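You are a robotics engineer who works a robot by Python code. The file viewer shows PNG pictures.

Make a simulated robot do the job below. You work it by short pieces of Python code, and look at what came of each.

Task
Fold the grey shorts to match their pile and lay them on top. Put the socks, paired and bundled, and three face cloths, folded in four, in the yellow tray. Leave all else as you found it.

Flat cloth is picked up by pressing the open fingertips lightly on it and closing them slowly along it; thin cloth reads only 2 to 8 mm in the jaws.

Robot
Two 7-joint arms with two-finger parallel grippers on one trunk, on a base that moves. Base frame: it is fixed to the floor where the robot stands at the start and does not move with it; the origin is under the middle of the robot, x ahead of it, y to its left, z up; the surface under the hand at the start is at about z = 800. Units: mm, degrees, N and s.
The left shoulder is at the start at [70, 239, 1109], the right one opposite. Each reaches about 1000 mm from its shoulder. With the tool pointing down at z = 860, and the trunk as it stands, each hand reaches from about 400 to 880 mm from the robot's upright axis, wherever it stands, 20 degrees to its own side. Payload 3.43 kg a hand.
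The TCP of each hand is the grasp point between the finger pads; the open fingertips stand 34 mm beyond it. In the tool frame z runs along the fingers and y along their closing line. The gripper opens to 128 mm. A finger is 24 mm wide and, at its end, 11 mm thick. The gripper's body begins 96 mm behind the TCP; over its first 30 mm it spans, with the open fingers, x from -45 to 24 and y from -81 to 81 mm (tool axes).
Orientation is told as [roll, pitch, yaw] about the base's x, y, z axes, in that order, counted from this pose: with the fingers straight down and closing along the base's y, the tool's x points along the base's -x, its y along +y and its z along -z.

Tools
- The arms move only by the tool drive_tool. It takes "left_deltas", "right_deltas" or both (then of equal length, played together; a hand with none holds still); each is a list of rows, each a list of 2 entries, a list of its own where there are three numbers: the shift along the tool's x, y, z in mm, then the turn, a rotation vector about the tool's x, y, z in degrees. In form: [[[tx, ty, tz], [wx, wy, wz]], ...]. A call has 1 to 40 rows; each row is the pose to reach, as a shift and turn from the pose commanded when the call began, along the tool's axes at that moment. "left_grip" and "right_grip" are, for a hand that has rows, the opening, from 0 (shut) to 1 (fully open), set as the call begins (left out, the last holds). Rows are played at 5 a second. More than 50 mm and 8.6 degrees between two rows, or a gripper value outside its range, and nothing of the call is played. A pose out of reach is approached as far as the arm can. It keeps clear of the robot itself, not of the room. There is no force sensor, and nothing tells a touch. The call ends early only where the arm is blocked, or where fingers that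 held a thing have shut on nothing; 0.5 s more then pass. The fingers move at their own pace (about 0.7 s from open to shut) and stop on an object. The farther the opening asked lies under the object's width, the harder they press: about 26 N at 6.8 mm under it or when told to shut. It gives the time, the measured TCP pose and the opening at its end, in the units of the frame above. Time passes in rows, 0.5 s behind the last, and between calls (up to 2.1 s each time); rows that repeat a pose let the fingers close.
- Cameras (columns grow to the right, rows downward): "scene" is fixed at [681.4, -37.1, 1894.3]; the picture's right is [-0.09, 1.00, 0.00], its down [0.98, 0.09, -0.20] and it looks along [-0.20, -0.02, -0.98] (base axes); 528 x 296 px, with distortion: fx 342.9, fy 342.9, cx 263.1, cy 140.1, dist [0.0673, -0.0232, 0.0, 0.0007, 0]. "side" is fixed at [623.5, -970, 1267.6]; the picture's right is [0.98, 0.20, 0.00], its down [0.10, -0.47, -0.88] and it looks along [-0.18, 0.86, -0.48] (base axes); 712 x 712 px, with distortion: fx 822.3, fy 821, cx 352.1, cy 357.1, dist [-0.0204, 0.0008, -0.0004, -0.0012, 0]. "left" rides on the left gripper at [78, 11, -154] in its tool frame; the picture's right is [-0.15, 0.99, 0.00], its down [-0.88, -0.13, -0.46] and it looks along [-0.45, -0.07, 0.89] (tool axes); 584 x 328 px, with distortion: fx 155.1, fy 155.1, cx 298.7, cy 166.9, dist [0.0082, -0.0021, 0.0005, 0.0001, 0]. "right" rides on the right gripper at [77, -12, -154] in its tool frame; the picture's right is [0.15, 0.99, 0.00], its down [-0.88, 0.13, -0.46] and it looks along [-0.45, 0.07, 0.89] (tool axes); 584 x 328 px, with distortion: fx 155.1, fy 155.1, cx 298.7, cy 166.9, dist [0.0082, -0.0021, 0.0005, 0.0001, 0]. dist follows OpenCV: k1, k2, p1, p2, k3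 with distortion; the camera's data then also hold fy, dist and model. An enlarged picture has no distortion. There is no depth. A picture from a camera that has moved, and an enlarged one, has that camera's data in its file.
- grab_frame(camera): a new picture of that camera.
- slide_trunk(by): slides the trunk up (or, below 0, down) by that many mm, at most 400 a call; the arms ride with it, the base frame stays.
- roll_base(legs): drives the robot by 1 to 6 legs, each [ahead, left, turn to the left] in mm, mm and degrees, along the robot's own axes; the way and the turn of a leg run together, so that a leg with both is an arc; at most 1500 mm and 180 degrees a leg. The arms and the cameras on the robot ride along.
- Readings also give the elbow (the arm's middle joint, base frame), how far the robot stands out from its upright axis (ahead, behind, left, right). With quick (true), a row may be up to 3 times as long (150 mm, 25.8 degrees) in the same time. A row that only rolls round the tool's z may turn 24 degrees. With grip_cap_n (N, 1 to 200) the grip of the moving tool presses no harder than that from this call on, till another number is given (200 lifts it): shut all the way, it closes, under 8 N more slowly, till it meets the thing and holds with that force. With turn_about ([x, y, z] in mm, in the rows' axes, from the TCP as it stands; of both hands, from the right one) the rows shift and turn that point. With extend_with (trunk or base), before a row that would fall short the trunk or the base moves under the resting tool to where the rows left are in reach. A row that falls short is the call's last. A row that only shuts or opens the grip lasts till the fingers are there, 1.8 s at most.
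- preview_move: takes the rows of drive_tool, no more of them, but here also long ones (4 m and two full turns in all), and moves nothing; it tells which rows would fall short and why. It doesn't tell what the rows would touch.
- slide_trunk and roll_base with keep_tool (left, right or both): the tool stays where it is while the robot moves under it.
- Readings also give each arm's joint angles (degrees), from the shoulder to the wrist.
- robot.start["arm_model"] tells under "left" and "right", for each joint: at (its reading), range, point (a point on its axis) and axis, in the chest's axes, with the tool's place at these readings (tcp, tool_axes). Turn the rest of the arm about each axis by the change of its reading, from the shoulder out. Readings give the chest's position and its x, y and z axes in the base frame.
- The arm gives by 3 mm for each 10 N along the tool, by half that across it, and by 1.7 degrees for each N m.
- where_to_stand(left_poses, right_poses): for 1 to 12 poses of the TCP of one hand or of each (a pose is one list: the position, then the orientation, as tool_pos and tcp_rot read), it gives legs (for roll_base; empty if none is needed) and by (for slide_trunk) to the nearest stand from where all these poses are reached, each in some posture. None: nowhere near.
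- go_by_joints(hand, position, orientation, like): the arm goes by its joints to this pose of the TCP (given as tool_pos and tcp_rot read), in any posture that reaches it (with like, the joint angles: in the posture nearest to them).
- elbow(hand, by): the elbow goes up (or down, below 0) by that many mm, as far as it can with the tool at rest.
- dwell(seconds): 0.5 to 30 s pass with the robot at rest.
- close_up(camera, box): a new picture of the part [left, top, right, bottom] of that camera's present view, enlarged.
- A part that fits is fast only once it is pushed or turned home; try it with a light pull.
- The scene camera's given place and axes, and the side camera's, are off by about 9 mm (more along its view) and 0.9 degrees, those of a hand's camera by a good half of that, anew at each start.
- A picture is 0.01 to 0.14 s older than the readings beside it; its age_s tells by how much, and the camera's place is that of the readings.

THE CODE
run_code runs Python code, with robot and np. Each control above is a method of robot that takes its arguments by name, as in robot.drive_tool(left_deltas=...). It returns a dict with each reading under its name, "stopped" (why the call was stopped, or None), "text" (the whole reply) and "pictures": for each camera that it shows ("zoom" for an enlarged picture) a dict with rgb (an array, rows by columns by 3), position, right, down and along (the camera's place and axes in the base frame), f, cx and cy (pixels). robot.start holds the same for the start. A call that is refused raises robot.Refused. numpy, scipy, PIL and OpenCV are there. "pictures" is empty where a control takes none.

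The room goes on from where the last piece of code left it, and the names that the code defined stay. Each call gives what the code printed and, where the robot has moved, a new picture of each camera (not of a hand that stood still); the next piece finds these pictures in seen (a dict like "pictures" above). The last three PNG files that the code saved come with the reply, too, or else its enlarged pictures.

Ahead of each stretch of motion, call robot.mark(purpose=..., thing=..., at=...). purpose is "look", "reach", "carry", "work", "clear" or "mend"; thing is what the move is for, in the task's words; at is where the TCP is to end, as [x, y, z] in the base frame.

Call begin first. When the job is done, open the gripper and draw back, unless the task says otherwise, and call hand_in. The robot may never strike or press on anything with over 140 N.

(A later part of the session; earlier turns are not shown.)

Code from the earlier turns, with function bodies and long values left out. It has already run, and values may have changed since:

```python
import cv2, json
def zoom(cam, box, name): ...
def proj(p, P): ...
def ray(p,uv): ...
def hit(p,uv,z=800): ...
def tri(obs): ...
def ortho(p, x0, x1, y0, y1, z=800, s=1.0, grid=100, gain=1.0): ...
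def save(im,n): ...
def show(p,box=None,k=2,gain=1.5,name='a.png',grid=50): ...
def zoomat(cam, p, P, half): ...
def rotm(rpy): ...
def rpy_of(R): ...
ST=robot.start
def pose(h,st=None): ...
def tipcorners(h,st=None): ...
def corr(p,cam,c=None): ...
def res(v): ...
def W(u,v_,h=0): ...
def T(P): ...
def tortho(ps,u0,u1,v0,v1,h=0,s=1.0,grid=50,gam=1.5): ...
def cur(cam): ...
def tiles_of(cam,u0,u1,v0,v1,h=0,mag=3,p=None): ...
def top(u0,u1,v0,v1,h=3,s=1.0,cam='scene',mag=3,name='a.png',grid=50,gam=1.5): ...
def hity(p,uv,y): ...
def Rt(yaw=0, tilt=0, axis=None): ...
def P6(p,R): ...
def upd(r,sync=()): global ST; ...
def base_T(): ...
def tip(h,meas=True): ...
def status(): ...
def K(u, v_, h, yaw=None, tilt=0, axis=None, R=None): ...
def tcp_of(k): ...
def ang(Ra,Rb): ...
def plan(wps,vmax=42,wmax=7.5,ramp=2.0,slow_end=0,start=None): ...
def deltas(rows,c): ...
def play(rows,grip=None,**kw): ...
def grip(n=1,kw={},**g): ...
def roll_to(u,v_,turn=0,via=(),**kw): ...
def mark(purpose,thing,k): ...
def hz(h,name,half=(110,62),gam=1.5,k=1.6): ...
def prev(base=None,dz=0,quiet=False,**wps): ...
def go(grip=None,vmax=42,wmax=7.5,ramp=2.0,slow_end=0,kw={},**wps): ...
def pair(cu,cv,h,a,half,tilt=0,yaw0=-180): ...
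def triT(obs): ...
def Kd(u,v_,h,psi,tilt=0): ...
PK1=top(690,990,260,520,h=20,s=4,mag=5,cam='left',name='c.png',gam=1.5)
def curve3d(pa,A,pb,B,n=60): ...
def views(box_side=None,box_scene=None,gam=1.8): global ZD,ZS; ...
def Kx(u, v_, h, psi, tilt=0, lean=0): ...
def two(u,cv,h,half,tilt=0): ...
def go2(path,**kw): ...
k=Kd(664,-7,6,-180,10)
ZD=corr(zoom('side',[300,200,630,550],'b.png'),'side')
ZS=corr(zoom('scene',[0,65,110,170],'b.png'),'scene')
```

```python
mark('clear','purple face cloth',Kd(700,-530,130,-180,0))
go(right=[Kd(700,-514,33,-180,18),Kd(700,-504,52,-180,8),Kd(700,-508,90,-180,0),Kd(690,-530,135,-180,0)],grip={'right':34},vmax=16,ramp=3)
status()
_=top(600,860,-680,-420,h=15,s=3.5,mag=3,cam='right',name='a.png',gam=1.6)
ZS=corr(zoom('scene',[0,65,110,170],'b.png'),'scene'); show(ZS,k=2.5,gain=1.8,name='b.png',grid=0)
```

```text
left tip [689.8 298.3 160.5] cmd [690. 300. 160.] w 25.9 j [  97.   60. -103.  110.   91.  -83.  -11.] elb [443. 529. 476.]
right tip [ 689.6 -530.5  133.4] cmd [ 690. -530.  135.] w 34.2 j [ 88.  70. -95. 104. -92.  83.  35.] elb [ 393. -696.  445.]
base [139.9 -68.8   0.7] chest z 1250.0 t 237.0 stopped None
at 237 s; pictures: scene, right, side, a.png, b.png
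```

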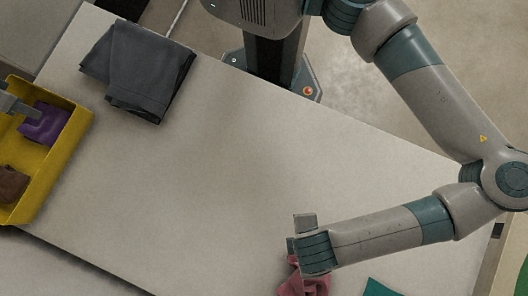

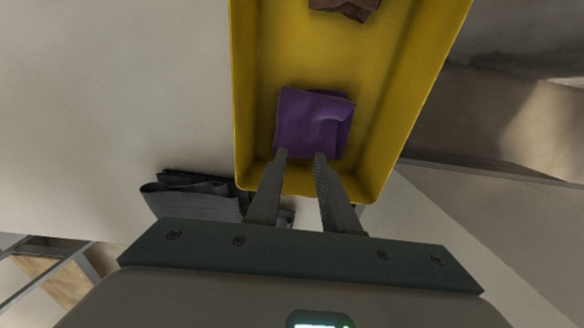

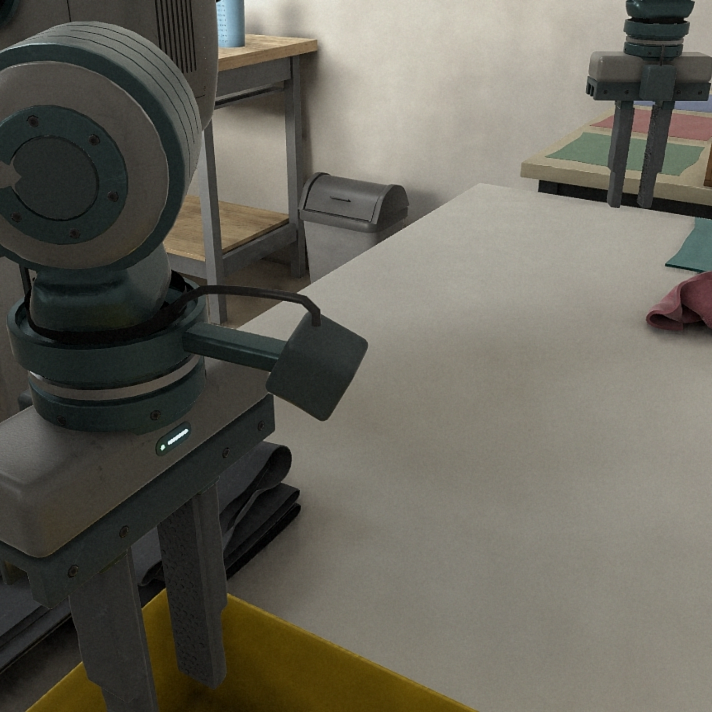

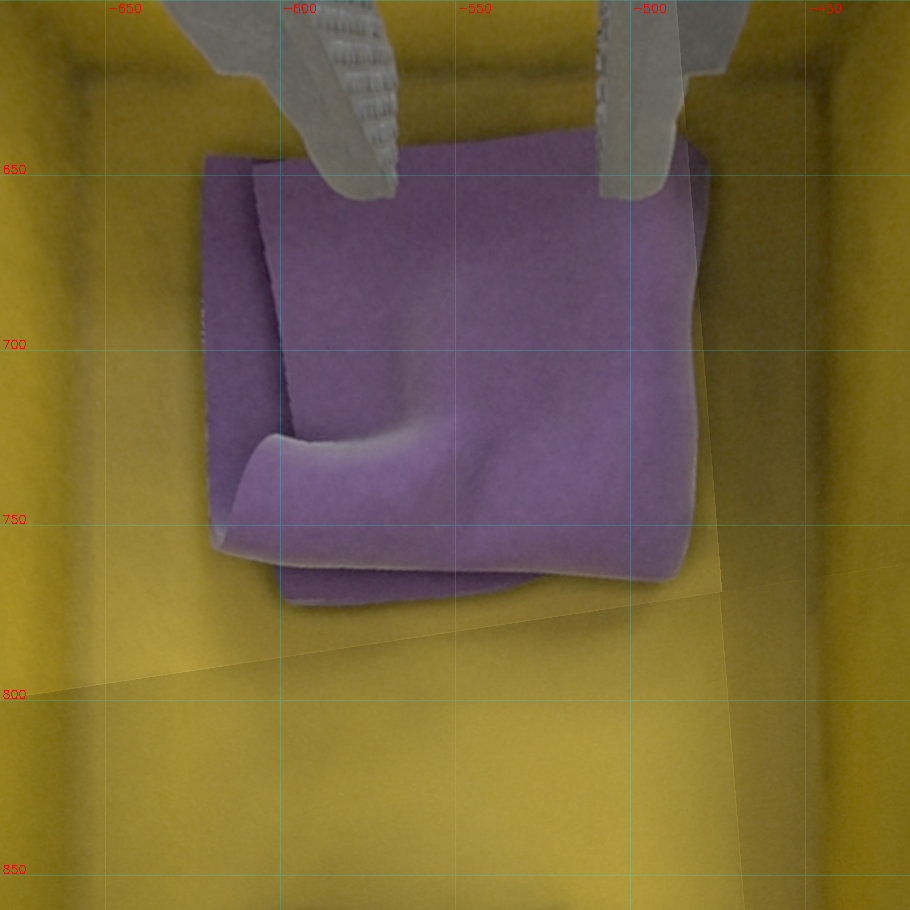

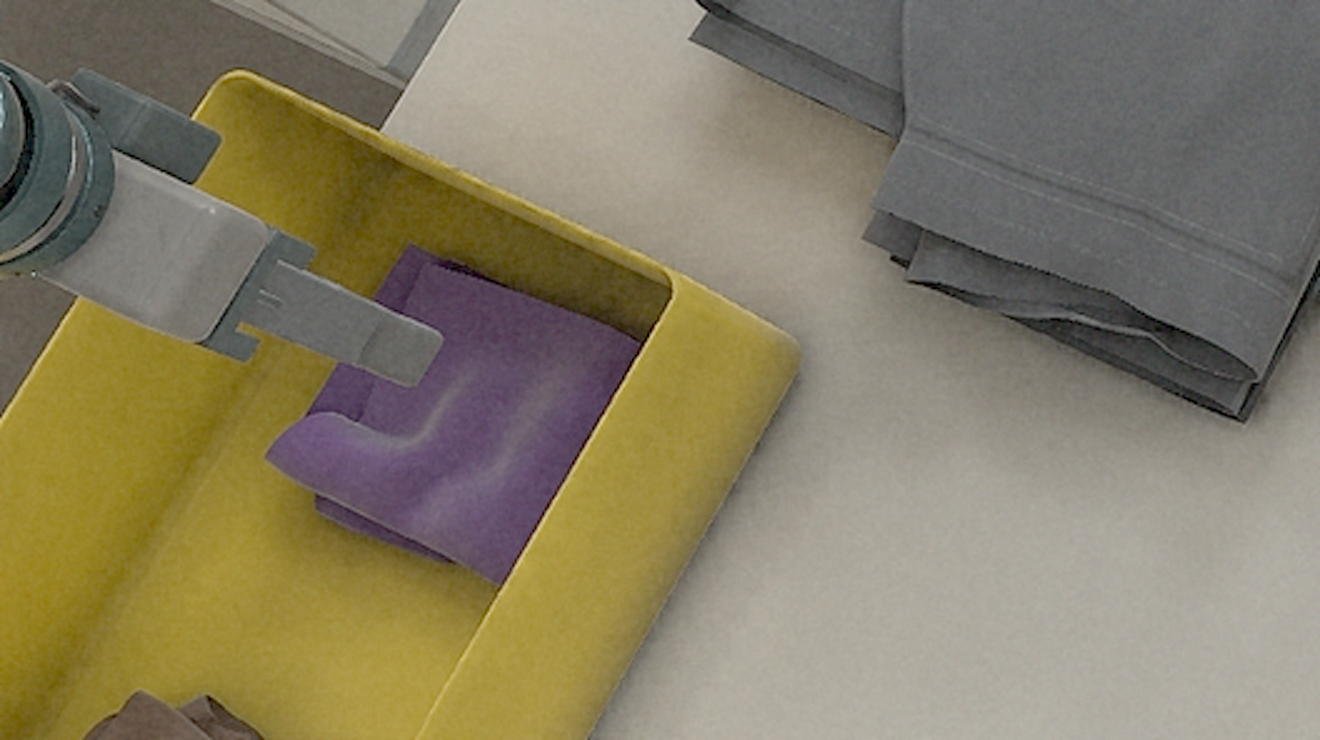

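```python
rc=corr(cur('right'),'right')
print(triT([(rc,proj(rc,W(724,-602,15))),(ZS,(128.5,165))]))
print(triT([(rc,proj(rc,W(757,-619,15))),(ZS,(106.5,183))]))
print(triT([(rc,proj(rc,W(647,-608,15))),(ZS,(168.5,105.5))]))
print(triT([(rc,proj(rc,W(644,-622,15))),(ZS,(163.5,97.5))]))
print(triT([(rc,proj(rc,W(772,-599,15))),(ZS,(126,203))]))
ZR=corr(zoom('right',[262,78,372,168],'a.png'),'right'); show(ZR,k=2.2,gain=2,name='a.png',grid=0)
```

```text
(array([ 730.1, -590.5,   53.4]), array([0.8, 0.8]))
(array([ 758.4, -609. ,   43.3]), array([0.6, 0.6]))
(array([ 654.5, -602.2,   32.4]), array([0.6, 0.6]))
(array([ 648.7, -617.8,   25.2]), array([0.7, 0.7]))
(array([ 772.2, -599.6,   12.8]), array([0.2, 0.2]))
at 237 s; pictures: a.png
```

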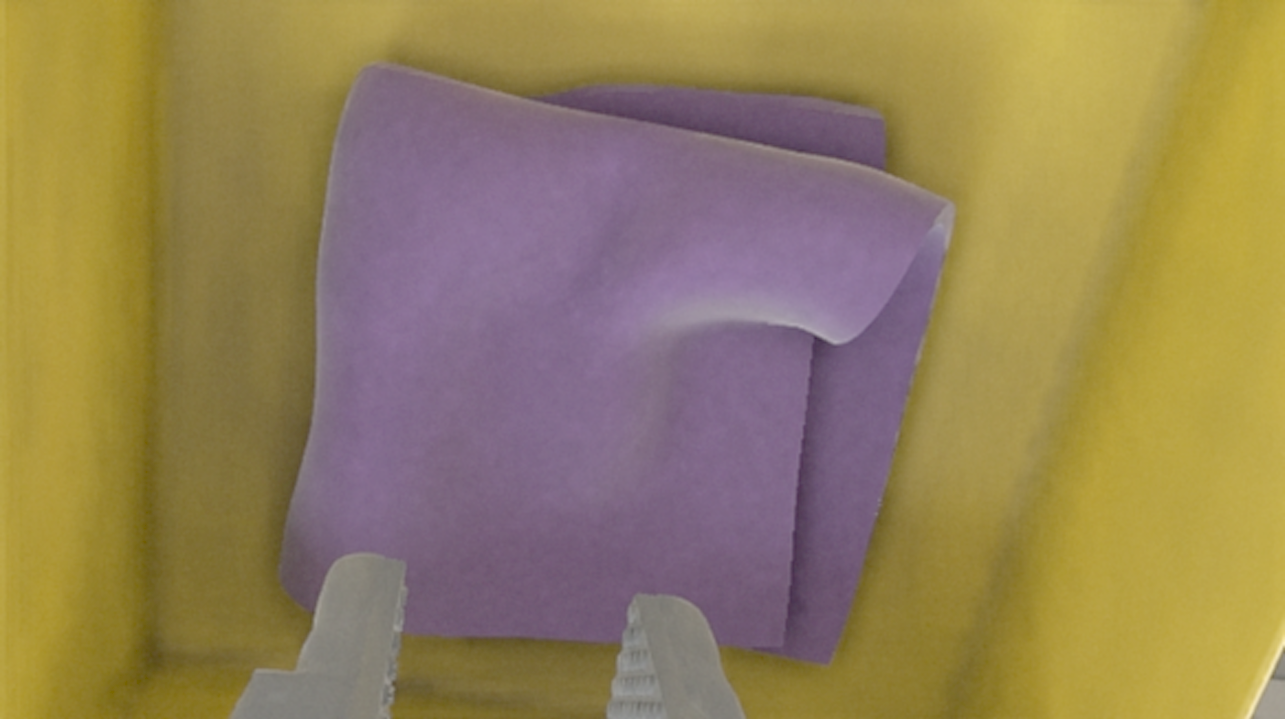

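```python
mark('work','purple face cloth, smooth the bulge',Kd(770,-590,27,-180))
go(right=[Kd(698,-578,70,-180),Kd(702,-583,33,-180),Kd(735,-586,28,-180),Kd(762,-588,25,-180),Kd(768,-586,60,-180),Kd(730,-540,140,-170)],grip={'right':16},vmax=22,ramp=3)
status()
_=top(600,860,-680,-420,h=25,s=3.5,mag=3,cam='right',name='a.png',gam=1.6)
ZS=corr(zoom('scene',[0,65,110,170],'b.png'),'scene'); show(ZS,k=2.5,gain=1.8,name='b.png',grid=0)
PK2=top(690,990,260,520,h=20,s=4,mag=4,cam='left',name='c.png',gam=1.5)
```

```text
left tip [689.7 298.4 160.5] cmd [690. 300. 160.] w 25.9 j [  97.   60. -103.  110.   91.  -83.  -11.] elb [443. 529. 475.]
right tip [ 730.  -539.8  138.5] cmd [ 730. -540.  140.] w 15.1 j [ 89.  66. -94.  96. -91.  84.  21.] elb [ 421. -683.  445.]
base [139.9 -68.8   0.7] chest z 1249.7 t 241.2 stopped None
at 241 s; pictures: scene, right, side, a.png, b.png, c.png
```

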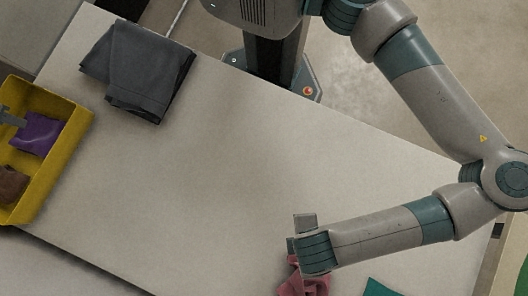

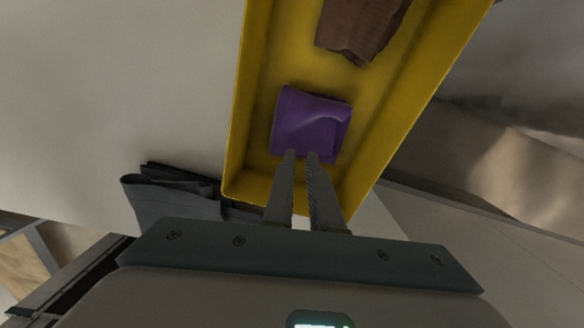

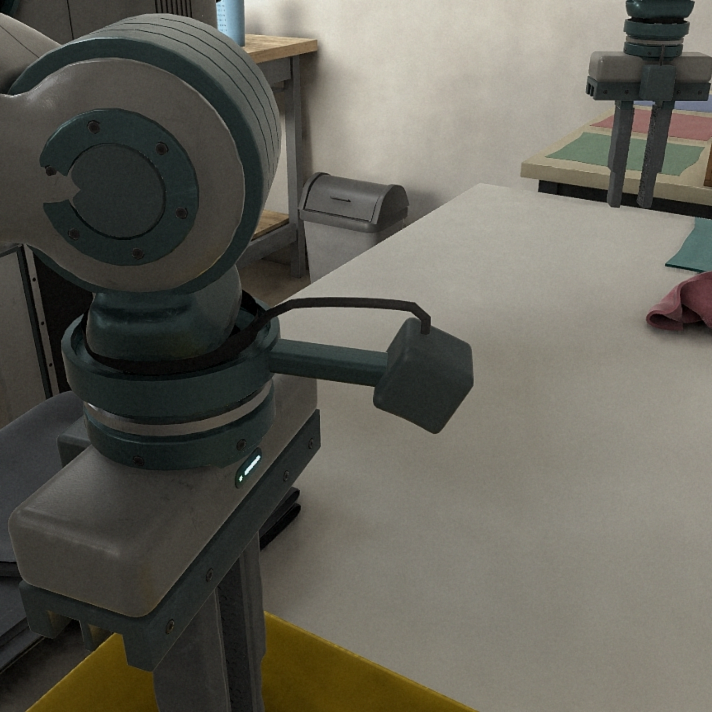

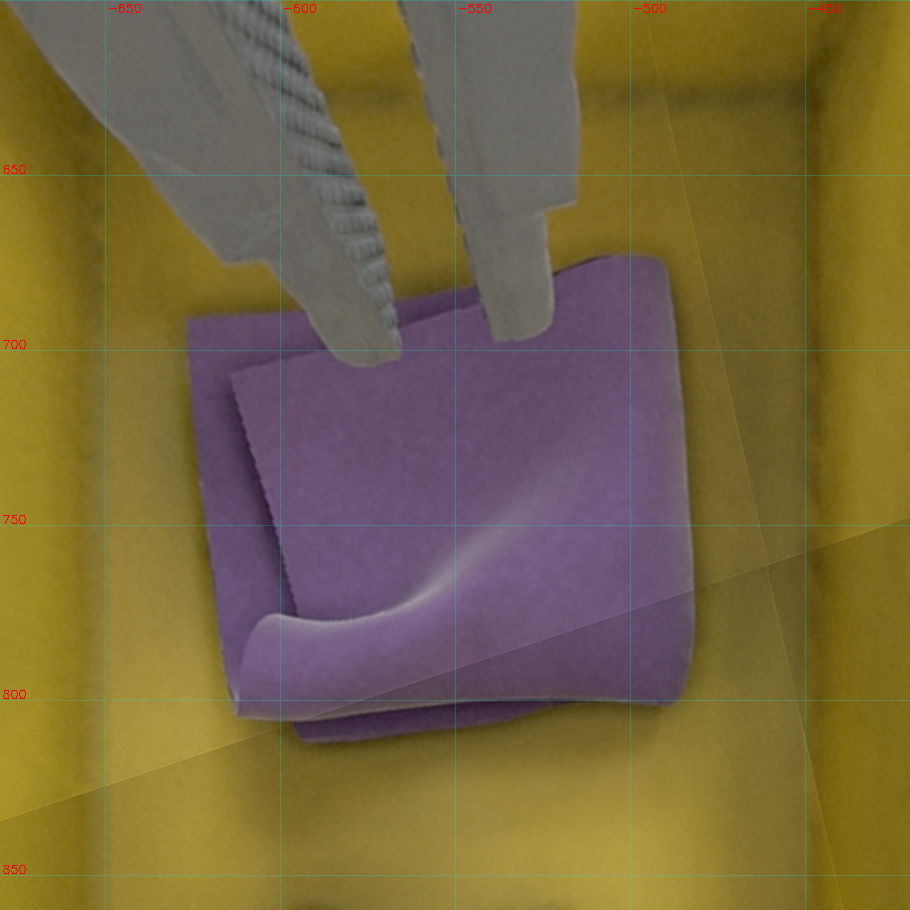

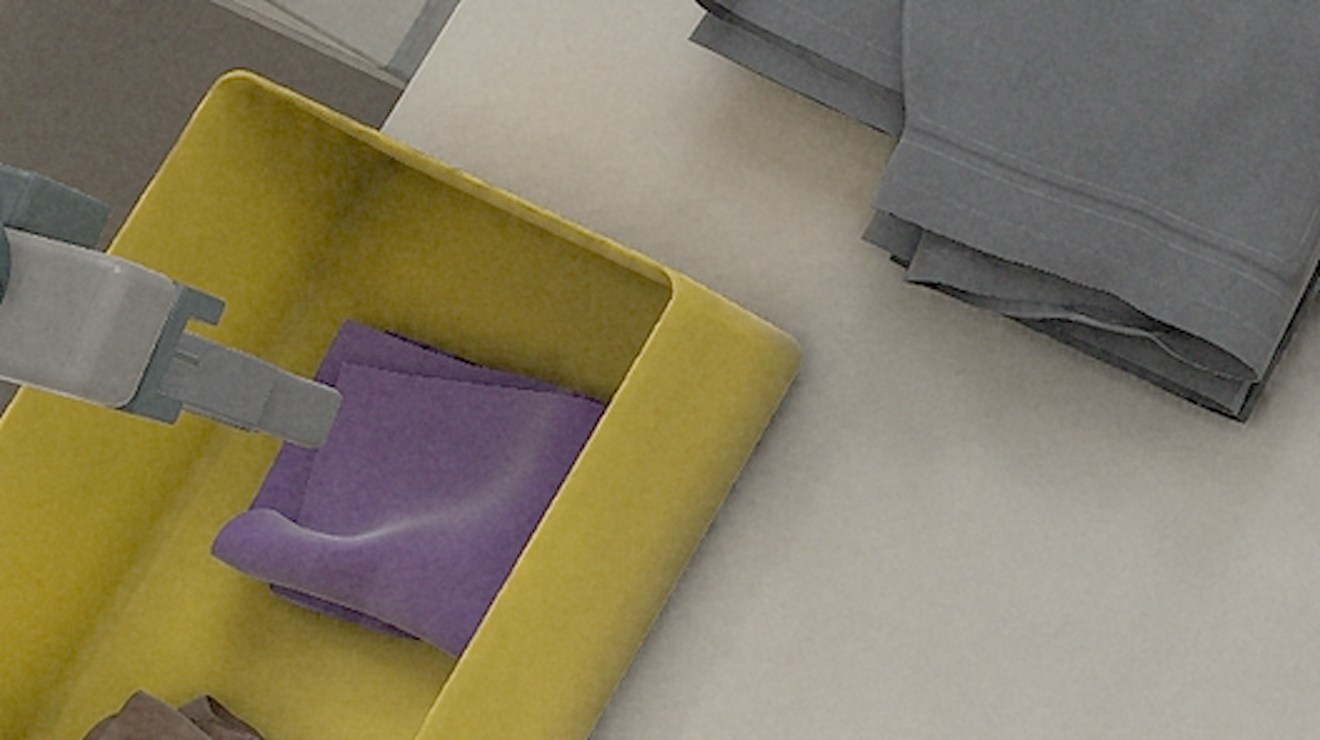

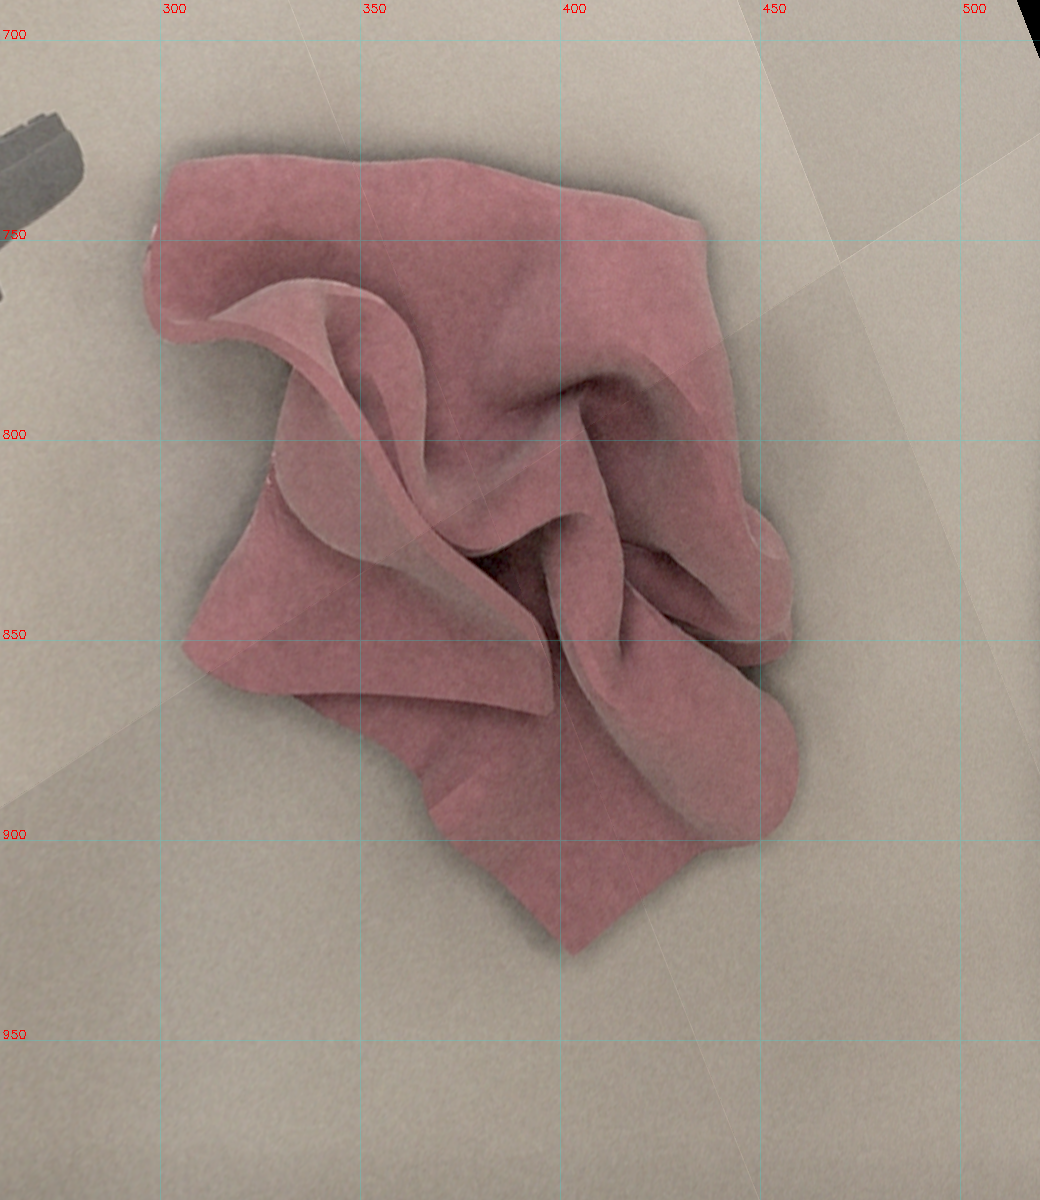

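```python
status()
t=top(270,1030,-700,850,h=0,s=1.0,mag=1,cam='scene',name='all.png') if False else None
```

```text
left tip [689.7 298.4 160.5] cmd [690. 300. 160.] w 25.9 j [  97.   60. -103.  110.   91.  -83.  -11.] elb [443. 529. 475.]
right tip [ 730.  -539.8  138.5] cmd [ 730. -540.  140.] w 15.1 j [ 89.  66. -94.  96. -91.  84.  21.] elb [ 421. -683.  445.]
base [139.9 -68.8   0.7] chest z 1249.7 t 241.2 stopped None
at 241 s; pictures: none, as the robot has not moved
```

```python
tl=top(660,1020,220,560,h=15,s=0.5,cam='scene',mag=4,name='a.png')
p=cur('scene'); show(p,k=2,name='b.png')
p=cur('left'); show(p,k=2,name='c.png')
```

```text
at 241 s; pictures: a.png, b.png, c.png
```

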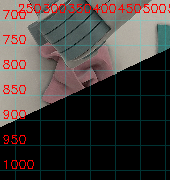

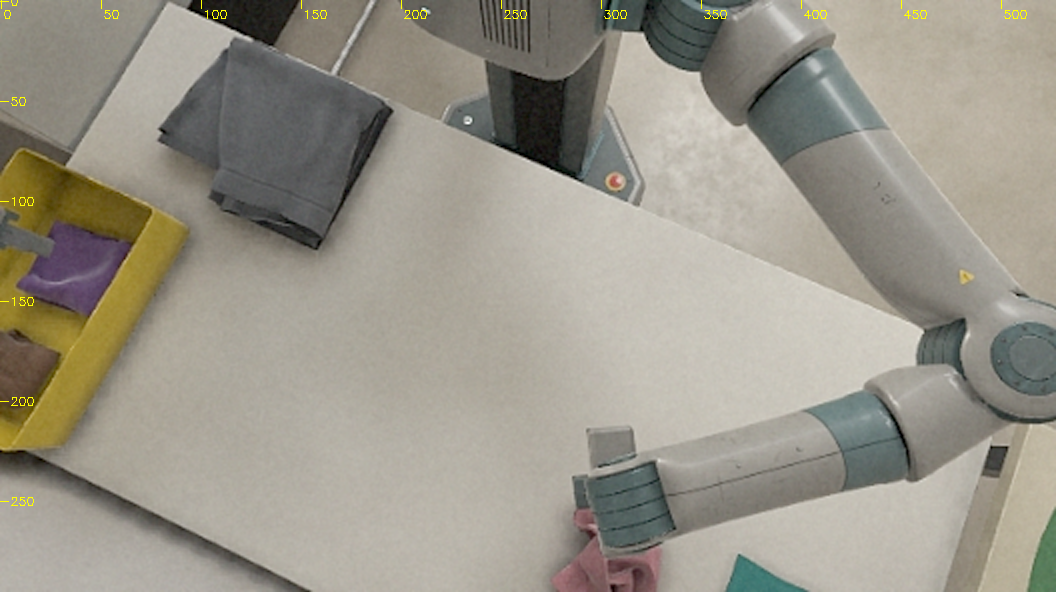

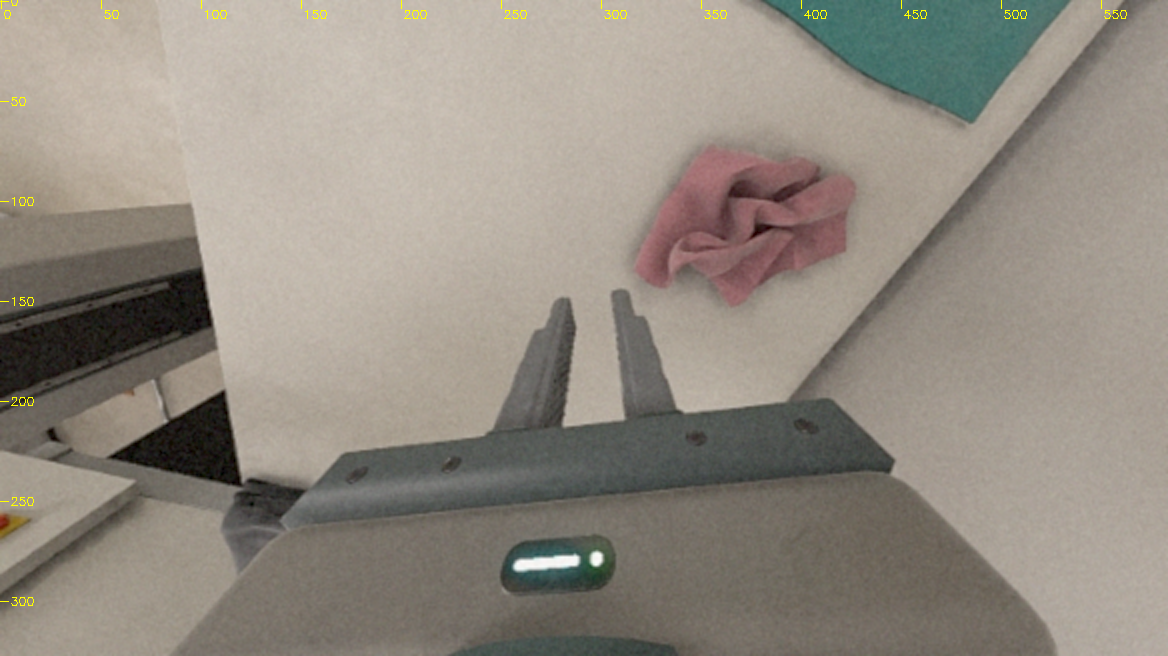

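```python
tl=top(700,970,260,500,h=12,s=3.5,cam='left',mag=6,name='a.png')
zoom('left',[310,60,440,160],'b.png')
p=cur('side')
c=proj(p,W(830,380,20)); print(c)
zoom('side',[c[0]-60,c[1]-45,c[0]+60,c[1]+45],'c.png')
```

```text
[726.8304104  301.50806784]
Traceback (most recent call last):
  File "code81", line 5, in <module>
    zoom('side',[c[0]-60,c[1]-45,c[0]+60,c[1]+45],'c.png')
    ~~~~^^^^^^^^^^^^^^^^^^^^^^^^^^^^^^^^^^^^^^^^^^^^^^^^^^
  File "code2", line 2, in zoom
    r=robot.close_up(camera=cam, box=box); p=r['pictures']['zoom']; Image.fromarray(p['rgb']).save(name); return p
Refused: 786.8304104047913 is not a number from 0 to 712
at 241 s; pictures: a.png, b.png
```

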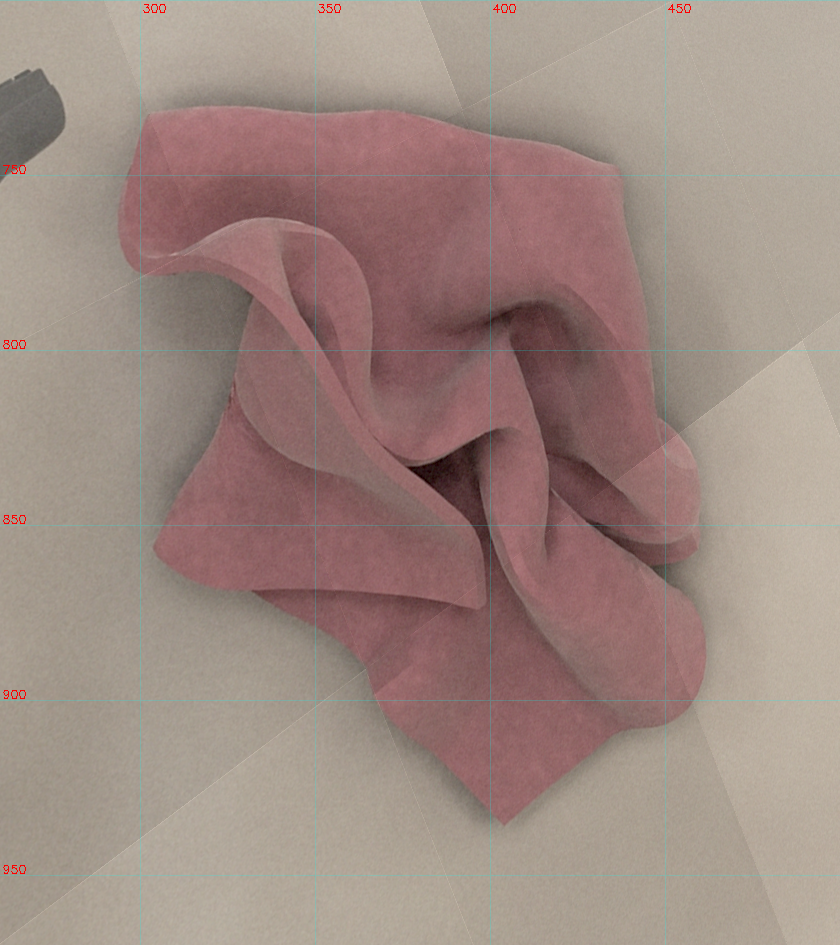

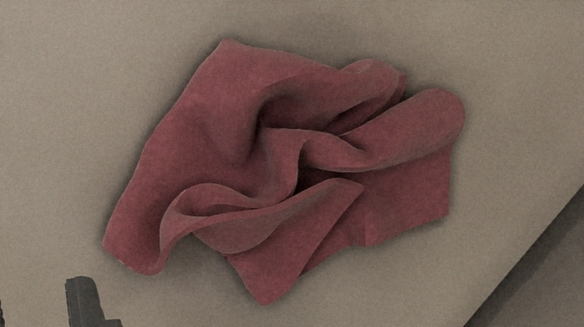

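```python
print([T(P[0]['position']).round(0) for P in (PK1,PK2,tl)])
def sweep(A,B,u0,u1,v0,v1,hs,s=2.0,win=9):
    sc=[]
    for h in hs:
        a=cv2.cvtColor(tortho(A,u0,u1,v0,v1,h,s,0,1.5),cv2.COLOR_RGB2GRAY).astype(np.float32)
        b=cv2.cvtColor(tortho(B,u0,u1,v0,v1,h,s,0,1.5),cv2.COLOR_RGB2GRAY).astype(np.float32)
        g=lambda x,k:cv2.GaussianBlur(x,(0,0),k)
        a=g(a,1.5)-g(a,8); b=g(b,1.5)-g(b,8)
        sc.append(g(a*b,win)/np.sqrt(g(a*a,win)*g(b*b,win)+1e-3))
    sc=np.array(sc); return np.array(hs)[sc.argmax(0)],sc.max(0)
hs=list(range(0,72,2))
Hm,Q=sweep(PK1,tl,720,950,280,480,hs,s=3,win=10)
col=cv2.applyColorMap((Hm/70*255).astype(np.uint8),cv2.COLORMAP_JET)[...,::-1].copy(); col[Q<0.55]=0
o1=tortho(PK1,720,950,280,480,25,3); o2=tortho(tl,720,950,280,480,25,3)
save(np.hstack([o1,o2,col]),'a.png')
for u in range(810,900,8):
    print(u,[ (int(Hm[(u-720)*3,(v-280)*3]) if Q[(u-720)*3,(v-280)*3]>0.55 else -1) for v in range(330,430,8)])
```

```text
[array([770., 375., 389.]), array([662., 374., 350.]), array([662., 374., 350.])]
810 [28, 30, -1, -1, -1, -1, -1, 38, 36, 36, 42, 38, -1]
818 [-1, 34, 34, 36, -1, -1, 46, 38, 36, 36, 38, 32, 24]
826 [-1, 34, 36, 34, 28, -1, 44, 42, 40, 36, 28, -1, 24]
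834 [-1, -1, -1, -1, -1, -1, -1, 40, 38, 38, 20, 16, 22]
842 [-1, -1, -1, -1, -1, -1, -1, 36, 36, 38, 20, 30, 30]
850 [-1, -1, -1, -1, -1, -1, -1, -1, 34, 36, -1, 28, 30]
858 [-1, 18, 18, 18, 18, 18, 22, 26, 32, 34, 36, -1, -1]
866 [-1, 18, 16, 16, 16, 18, 22, 26, 32, 30, -1, -1, -1]
874 [-1, -1, -1, -1, 16, 18, -1, -1, -1, -1, 18, 16, -1]
882 [-1, -1, -1, -1, -1, -1, -1, -1, -1, -1, 14, 14, 16]
890 [-1, 0, 0, 0, -1, -1, -1, -1, -1, 4, 8, 14, 14]
898 [-1, -1, -1, 0, -1, 20, -1, -1, -1, -1, -1, -1, 12]
at 241 s; pictures: a.png
```

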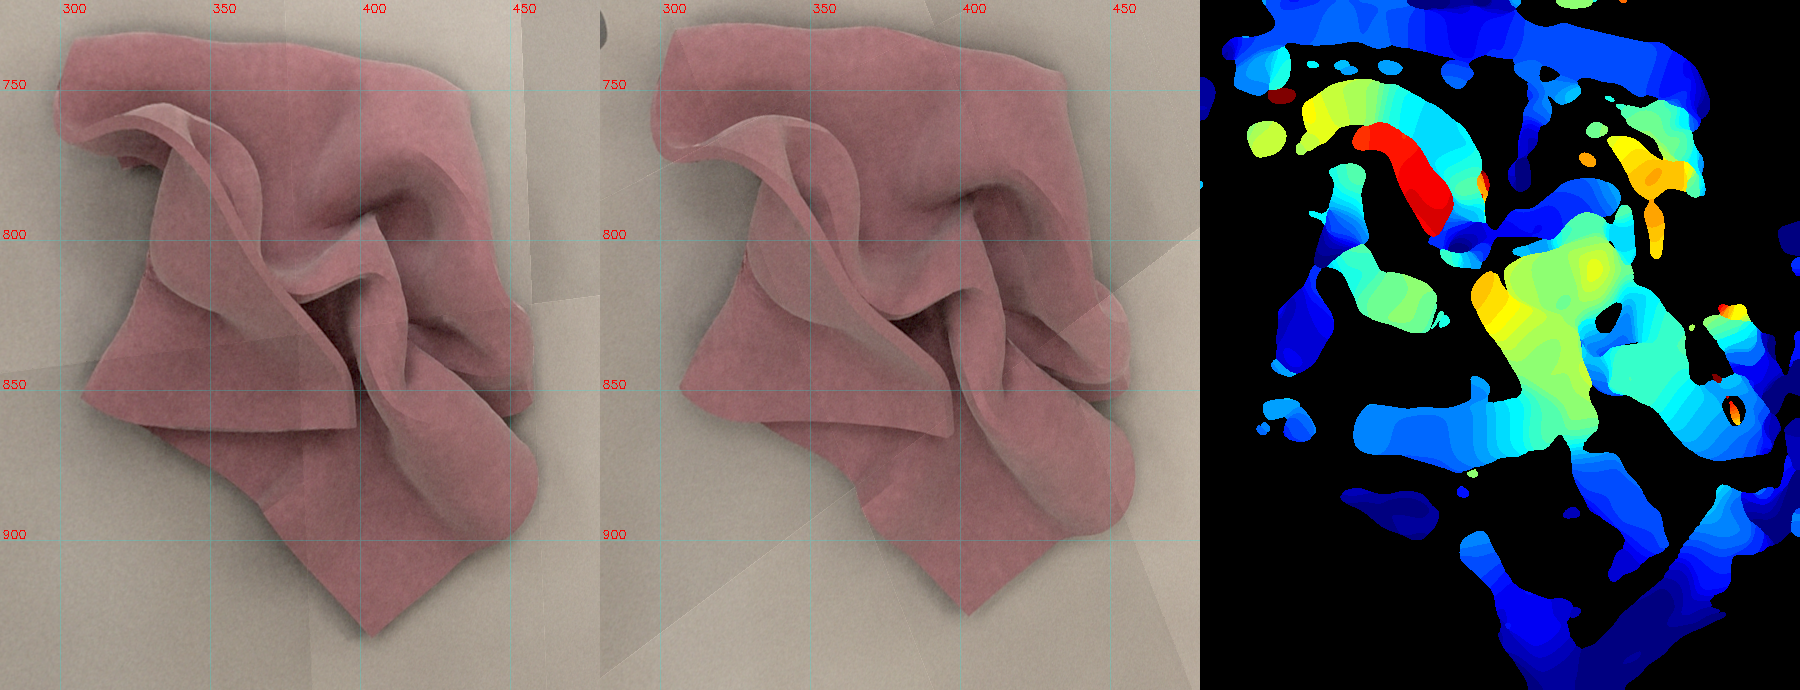

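```python
tl2=top(860,1060,280,520,h=2,s=3,cam='left',mag=5,name='a.png',grid=20)
print({h:[(j['range']) for j in robot.start['arm_model'][h]['joints']] if 'joints' in robot.start['arm_model'][h] else robot.start['arm_model'][h] for h in ['left']})
print(prev(left=[Kd(820,360,125,-85),Kd(915,402,55,-105),Kd(921,404,3,-105),Kd(880,385,150,-105),Kd(780,320,380,-90),Kd(560,-40,420,-60),Kd(790,180,20,-60)]))
```

```text
{'left': {'at': [107.18, 28.74, -89.51, 92.78, 105.44, -97.84, 65.24], 'range': [[-66.0, 170.0], [-23.0, 147.0], [-147.0, 147.0], [2.0, 144.0], [-164.0, 164.0], [-115.0, 115.0], [-172.0, 172.0]], 'point': [[65.6, 164.1, 0.5], [65.6, 240.3, 0.4], [173.1, 302.1, 34.1], [438.9, 417.7, 117.7], [511.6, 335.2, 141.5], [606.6, 129.4, 173.5], [607.0, 129.4, 118.5]], 'axis': [[0.0, -1.0, 0.0008], [-0.2992, 0.0007, 0.9542], [-0.8367, -0.481, -0.262], [0.3032, -0.0083, -0.9529], [-0.415, 0.899, -0.1399], [-0.9076, -0.4199, -0.0058], [-0.0067, 0.0008, 1.0]], 'slides': [False, False, False, False, False, False, False], 'tcp': [608.2, 129.2, -62.5], 'tool_axes': [[-1.0, -0.0012, -0.0067], [-0.0012, 1.0, -0.0008], [0.0067, -0.0008, -1.0]]}}
left hand would fall short: row 3 (row 3: the arm is stretched; short by 6.0 mm and 0.0 degrees; another posture of the arm reaches the last pose; with extend_with the robot looks for a place from which the rows are in reach)
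False
at 241 s; pictures: scene, side, a.png
```

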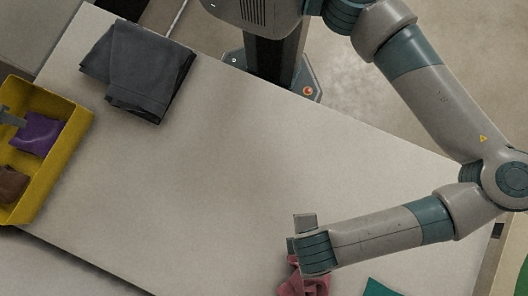

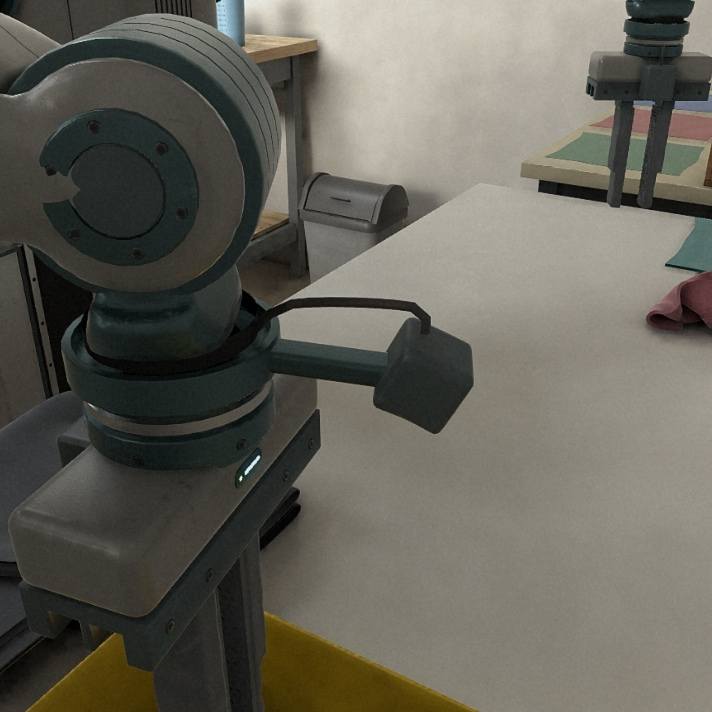

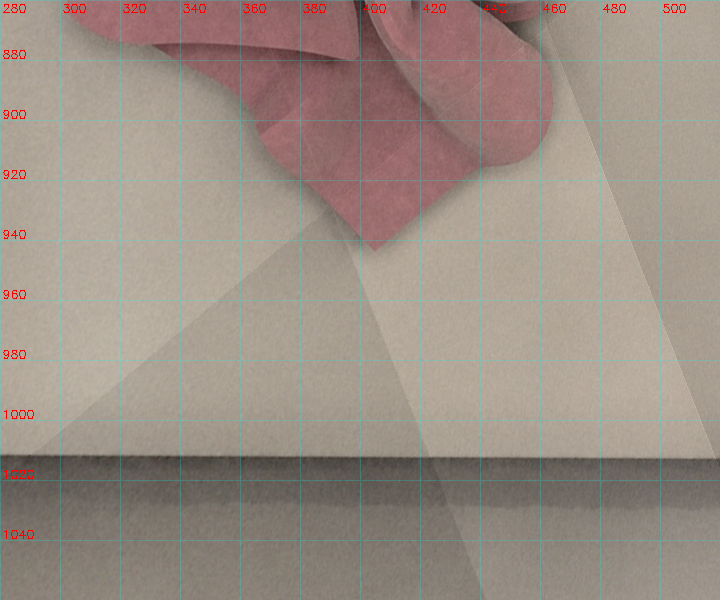

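```python
path=[Kx(800,350,135,-90,0,-3),Kx(900,397,80,-126,0,-7),Kx(919,405,28,-133,0,-8)]
print(prev(left=path+[Kx(919,405,4,-133,0,-8),Kx(880,385,150,-125,0,-5),Kd(780,320,380,-100),Kd(600,0,420,-80)]))
# wall check: farthest point of camera and body
for k in path+[Kx(919,405,4,-133,0,-8)]:
    p,R=tcp_of(k); pts=[[x,y,z] for x in(-45,24) for y in(-81,81) for z in(-96,-160)]+[[x,y,z] for x in(50,108) for y in(-15,37) for z in(-135,-195)]
    print(max(T(p+R@np.array(q))[0] for q in pts).round())
```

```text
every row is in reach
True
881.0
981.0
1003.0
1003.0
at 241 s; pictures: scene, side
```

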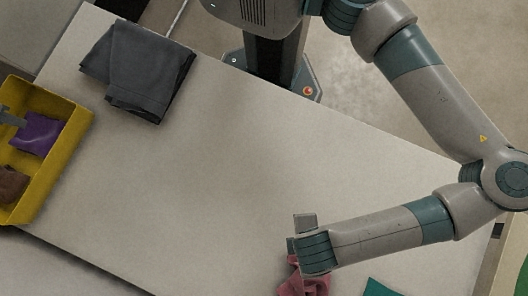

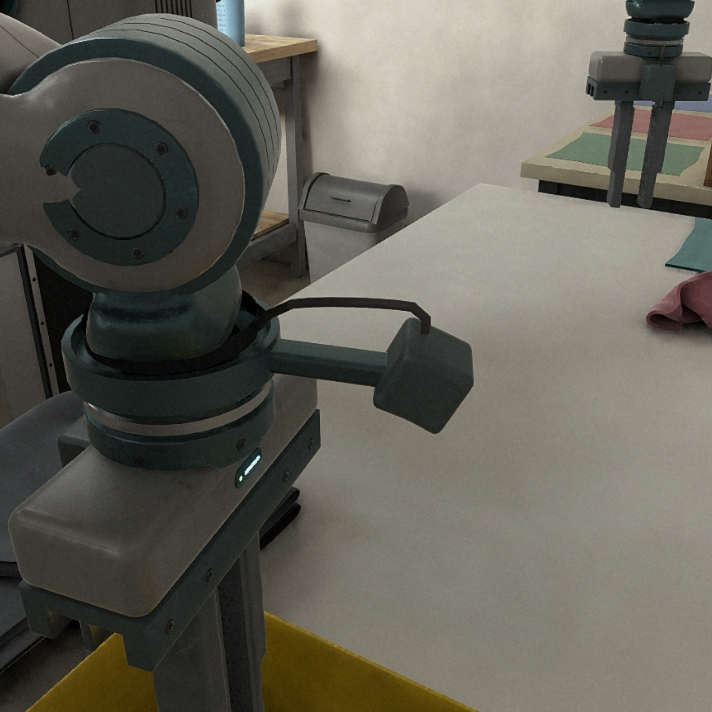

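```python
kf=Kx(919,405,4.2,-133,0,-8)
mark('reach','pink face cloth',kf)
go(left=path+[kf],grip={'left':42},slow_end=1)
status()
hz('left','a.png')
```

```text
left tip [919.4 404.    6.9] cmd [919.  405.    4.2] w 42.0 j [  80.   34. -101.   44.   89.  -67. -122.] elb [567. 393. 380.]
right tip [ 729.4 -540.   138.7] cmd [ 730. -540.  140.] w 15.1 j [ 88.  66. -94.  96. -91.  84.  21.] elb [ 421. -683.  446.]
base [139.9 -68.8   0.7] chest z 1251.4 t 244.2 stopped None
at 244 s; pictures: scene, left, side, a.png
```

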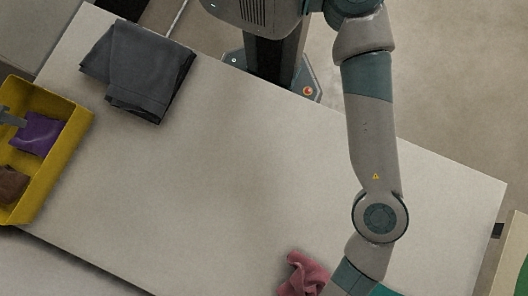

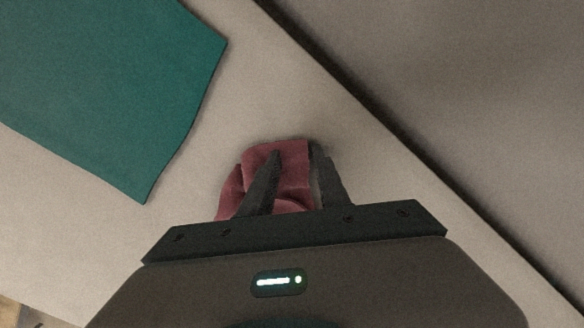

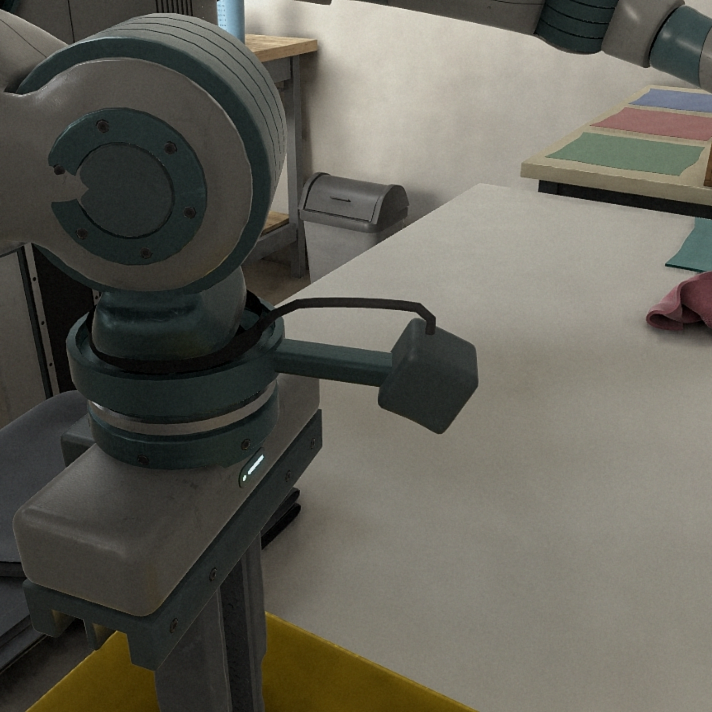

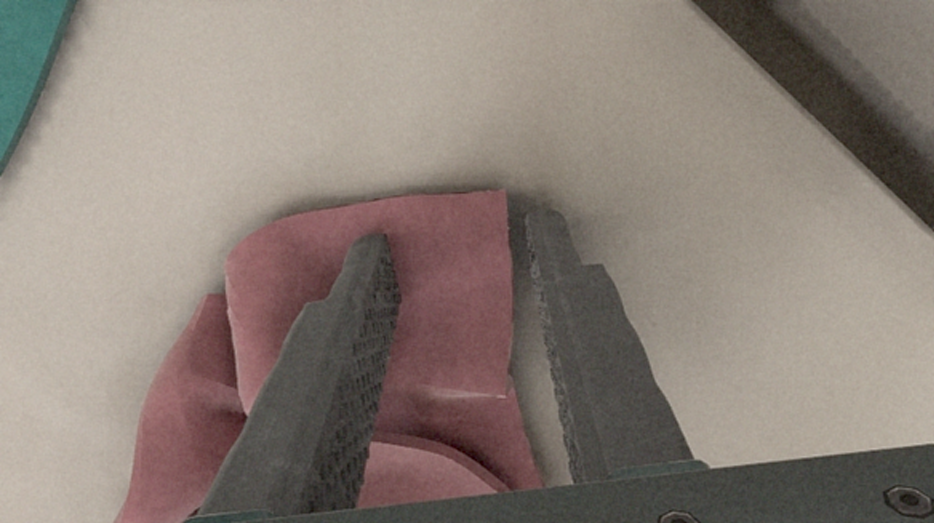

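```python
kf=Kx(919,405,2.5,-133,0,-8)
c=tcp_of(kf)
play({'left':[c]*5},{'left':0},grip_cap_n=22)
status()
hz('left','a.png')
```

```text
left tip [920.  403.8   6.1] cmd [919.  405.    2.5] w 6.9 j [  79.   34. -101.   43.   89.  -67. -123.] elb [569. 389. 378.]
right tip [ 729.5 -540.3  138.3] cmd [ 730. -540.  140.] w 15.1 j [ 88.  66. -94.  96. -91.  84.  21.] elb [ 422. -682.  446.]
base [139.9 -68.8   0.7] chest z 1251.3 t 245.8 stopped None
at 246 s; pictures: scene, left, side, a.png
```

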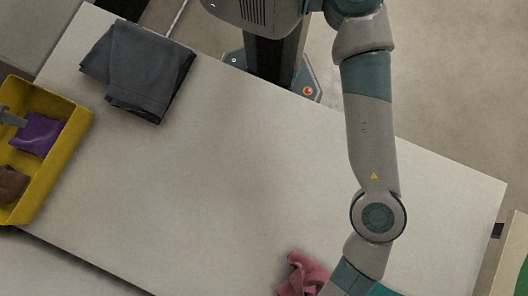

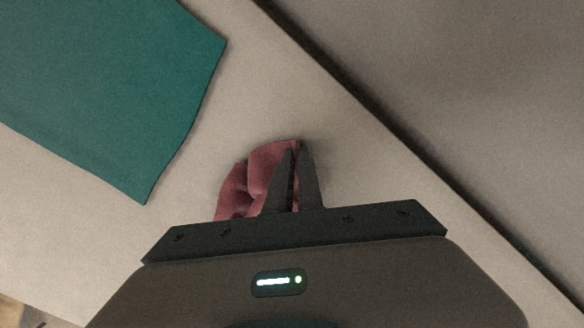

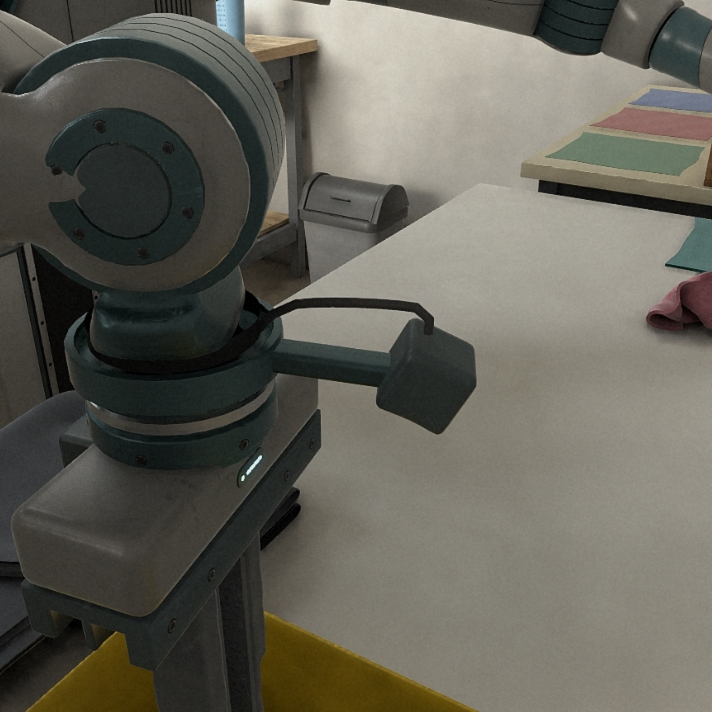

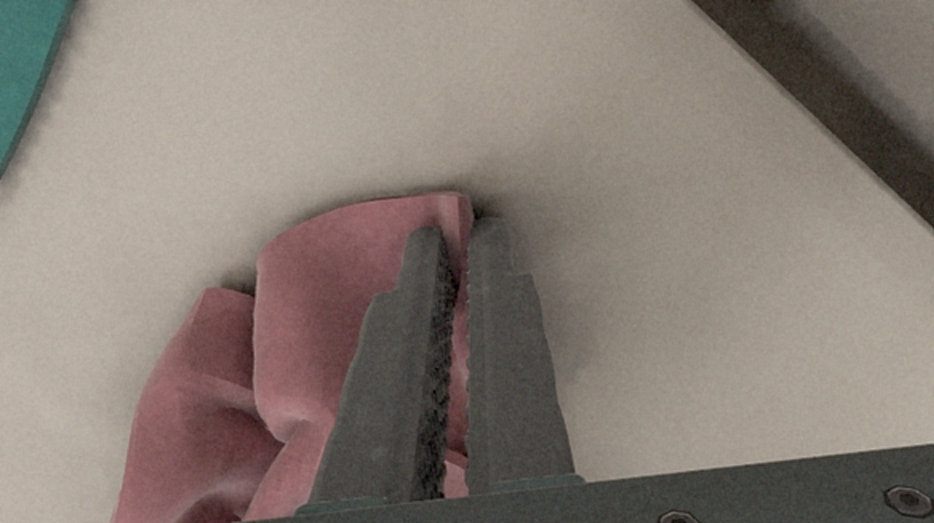

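```python
L=[Kx(900,396,70,-131,0,-8),Kx(840,368,230,-120,0,-5),Kd(760,270,380,-105),Kd(640,60,410,-90)]
Rr=[Kd(728,-537,160,-167),Kd(712,-510,195,-155),Kd(675,-450,210,-138),Kd(630,-390,210,-120)]
mark('carry','pink face cloth',L[-1])
go(left=L,right=Rr,vmax=40,slow_end=1)
status()
```

```text
left tip [640.1  59.3 409.4] cmd [640.  60. 410.] w 6.5 j [120.  33. -93. 110. 118. -94. -13.] elb [531. 380. 642.]
right tip [ 629.8 -390.4  208.6] cmd [ 630. -390.  210.] w 15.1 j [ 95.  63. -92. 125. -87.  91.   2.] elb [ 437. -672.  472.]
base [139.9 -68.8   0.7] chest z 1250.1 t 251.3 stopped None
at 251 s; pictures: scene, right, left, side
```

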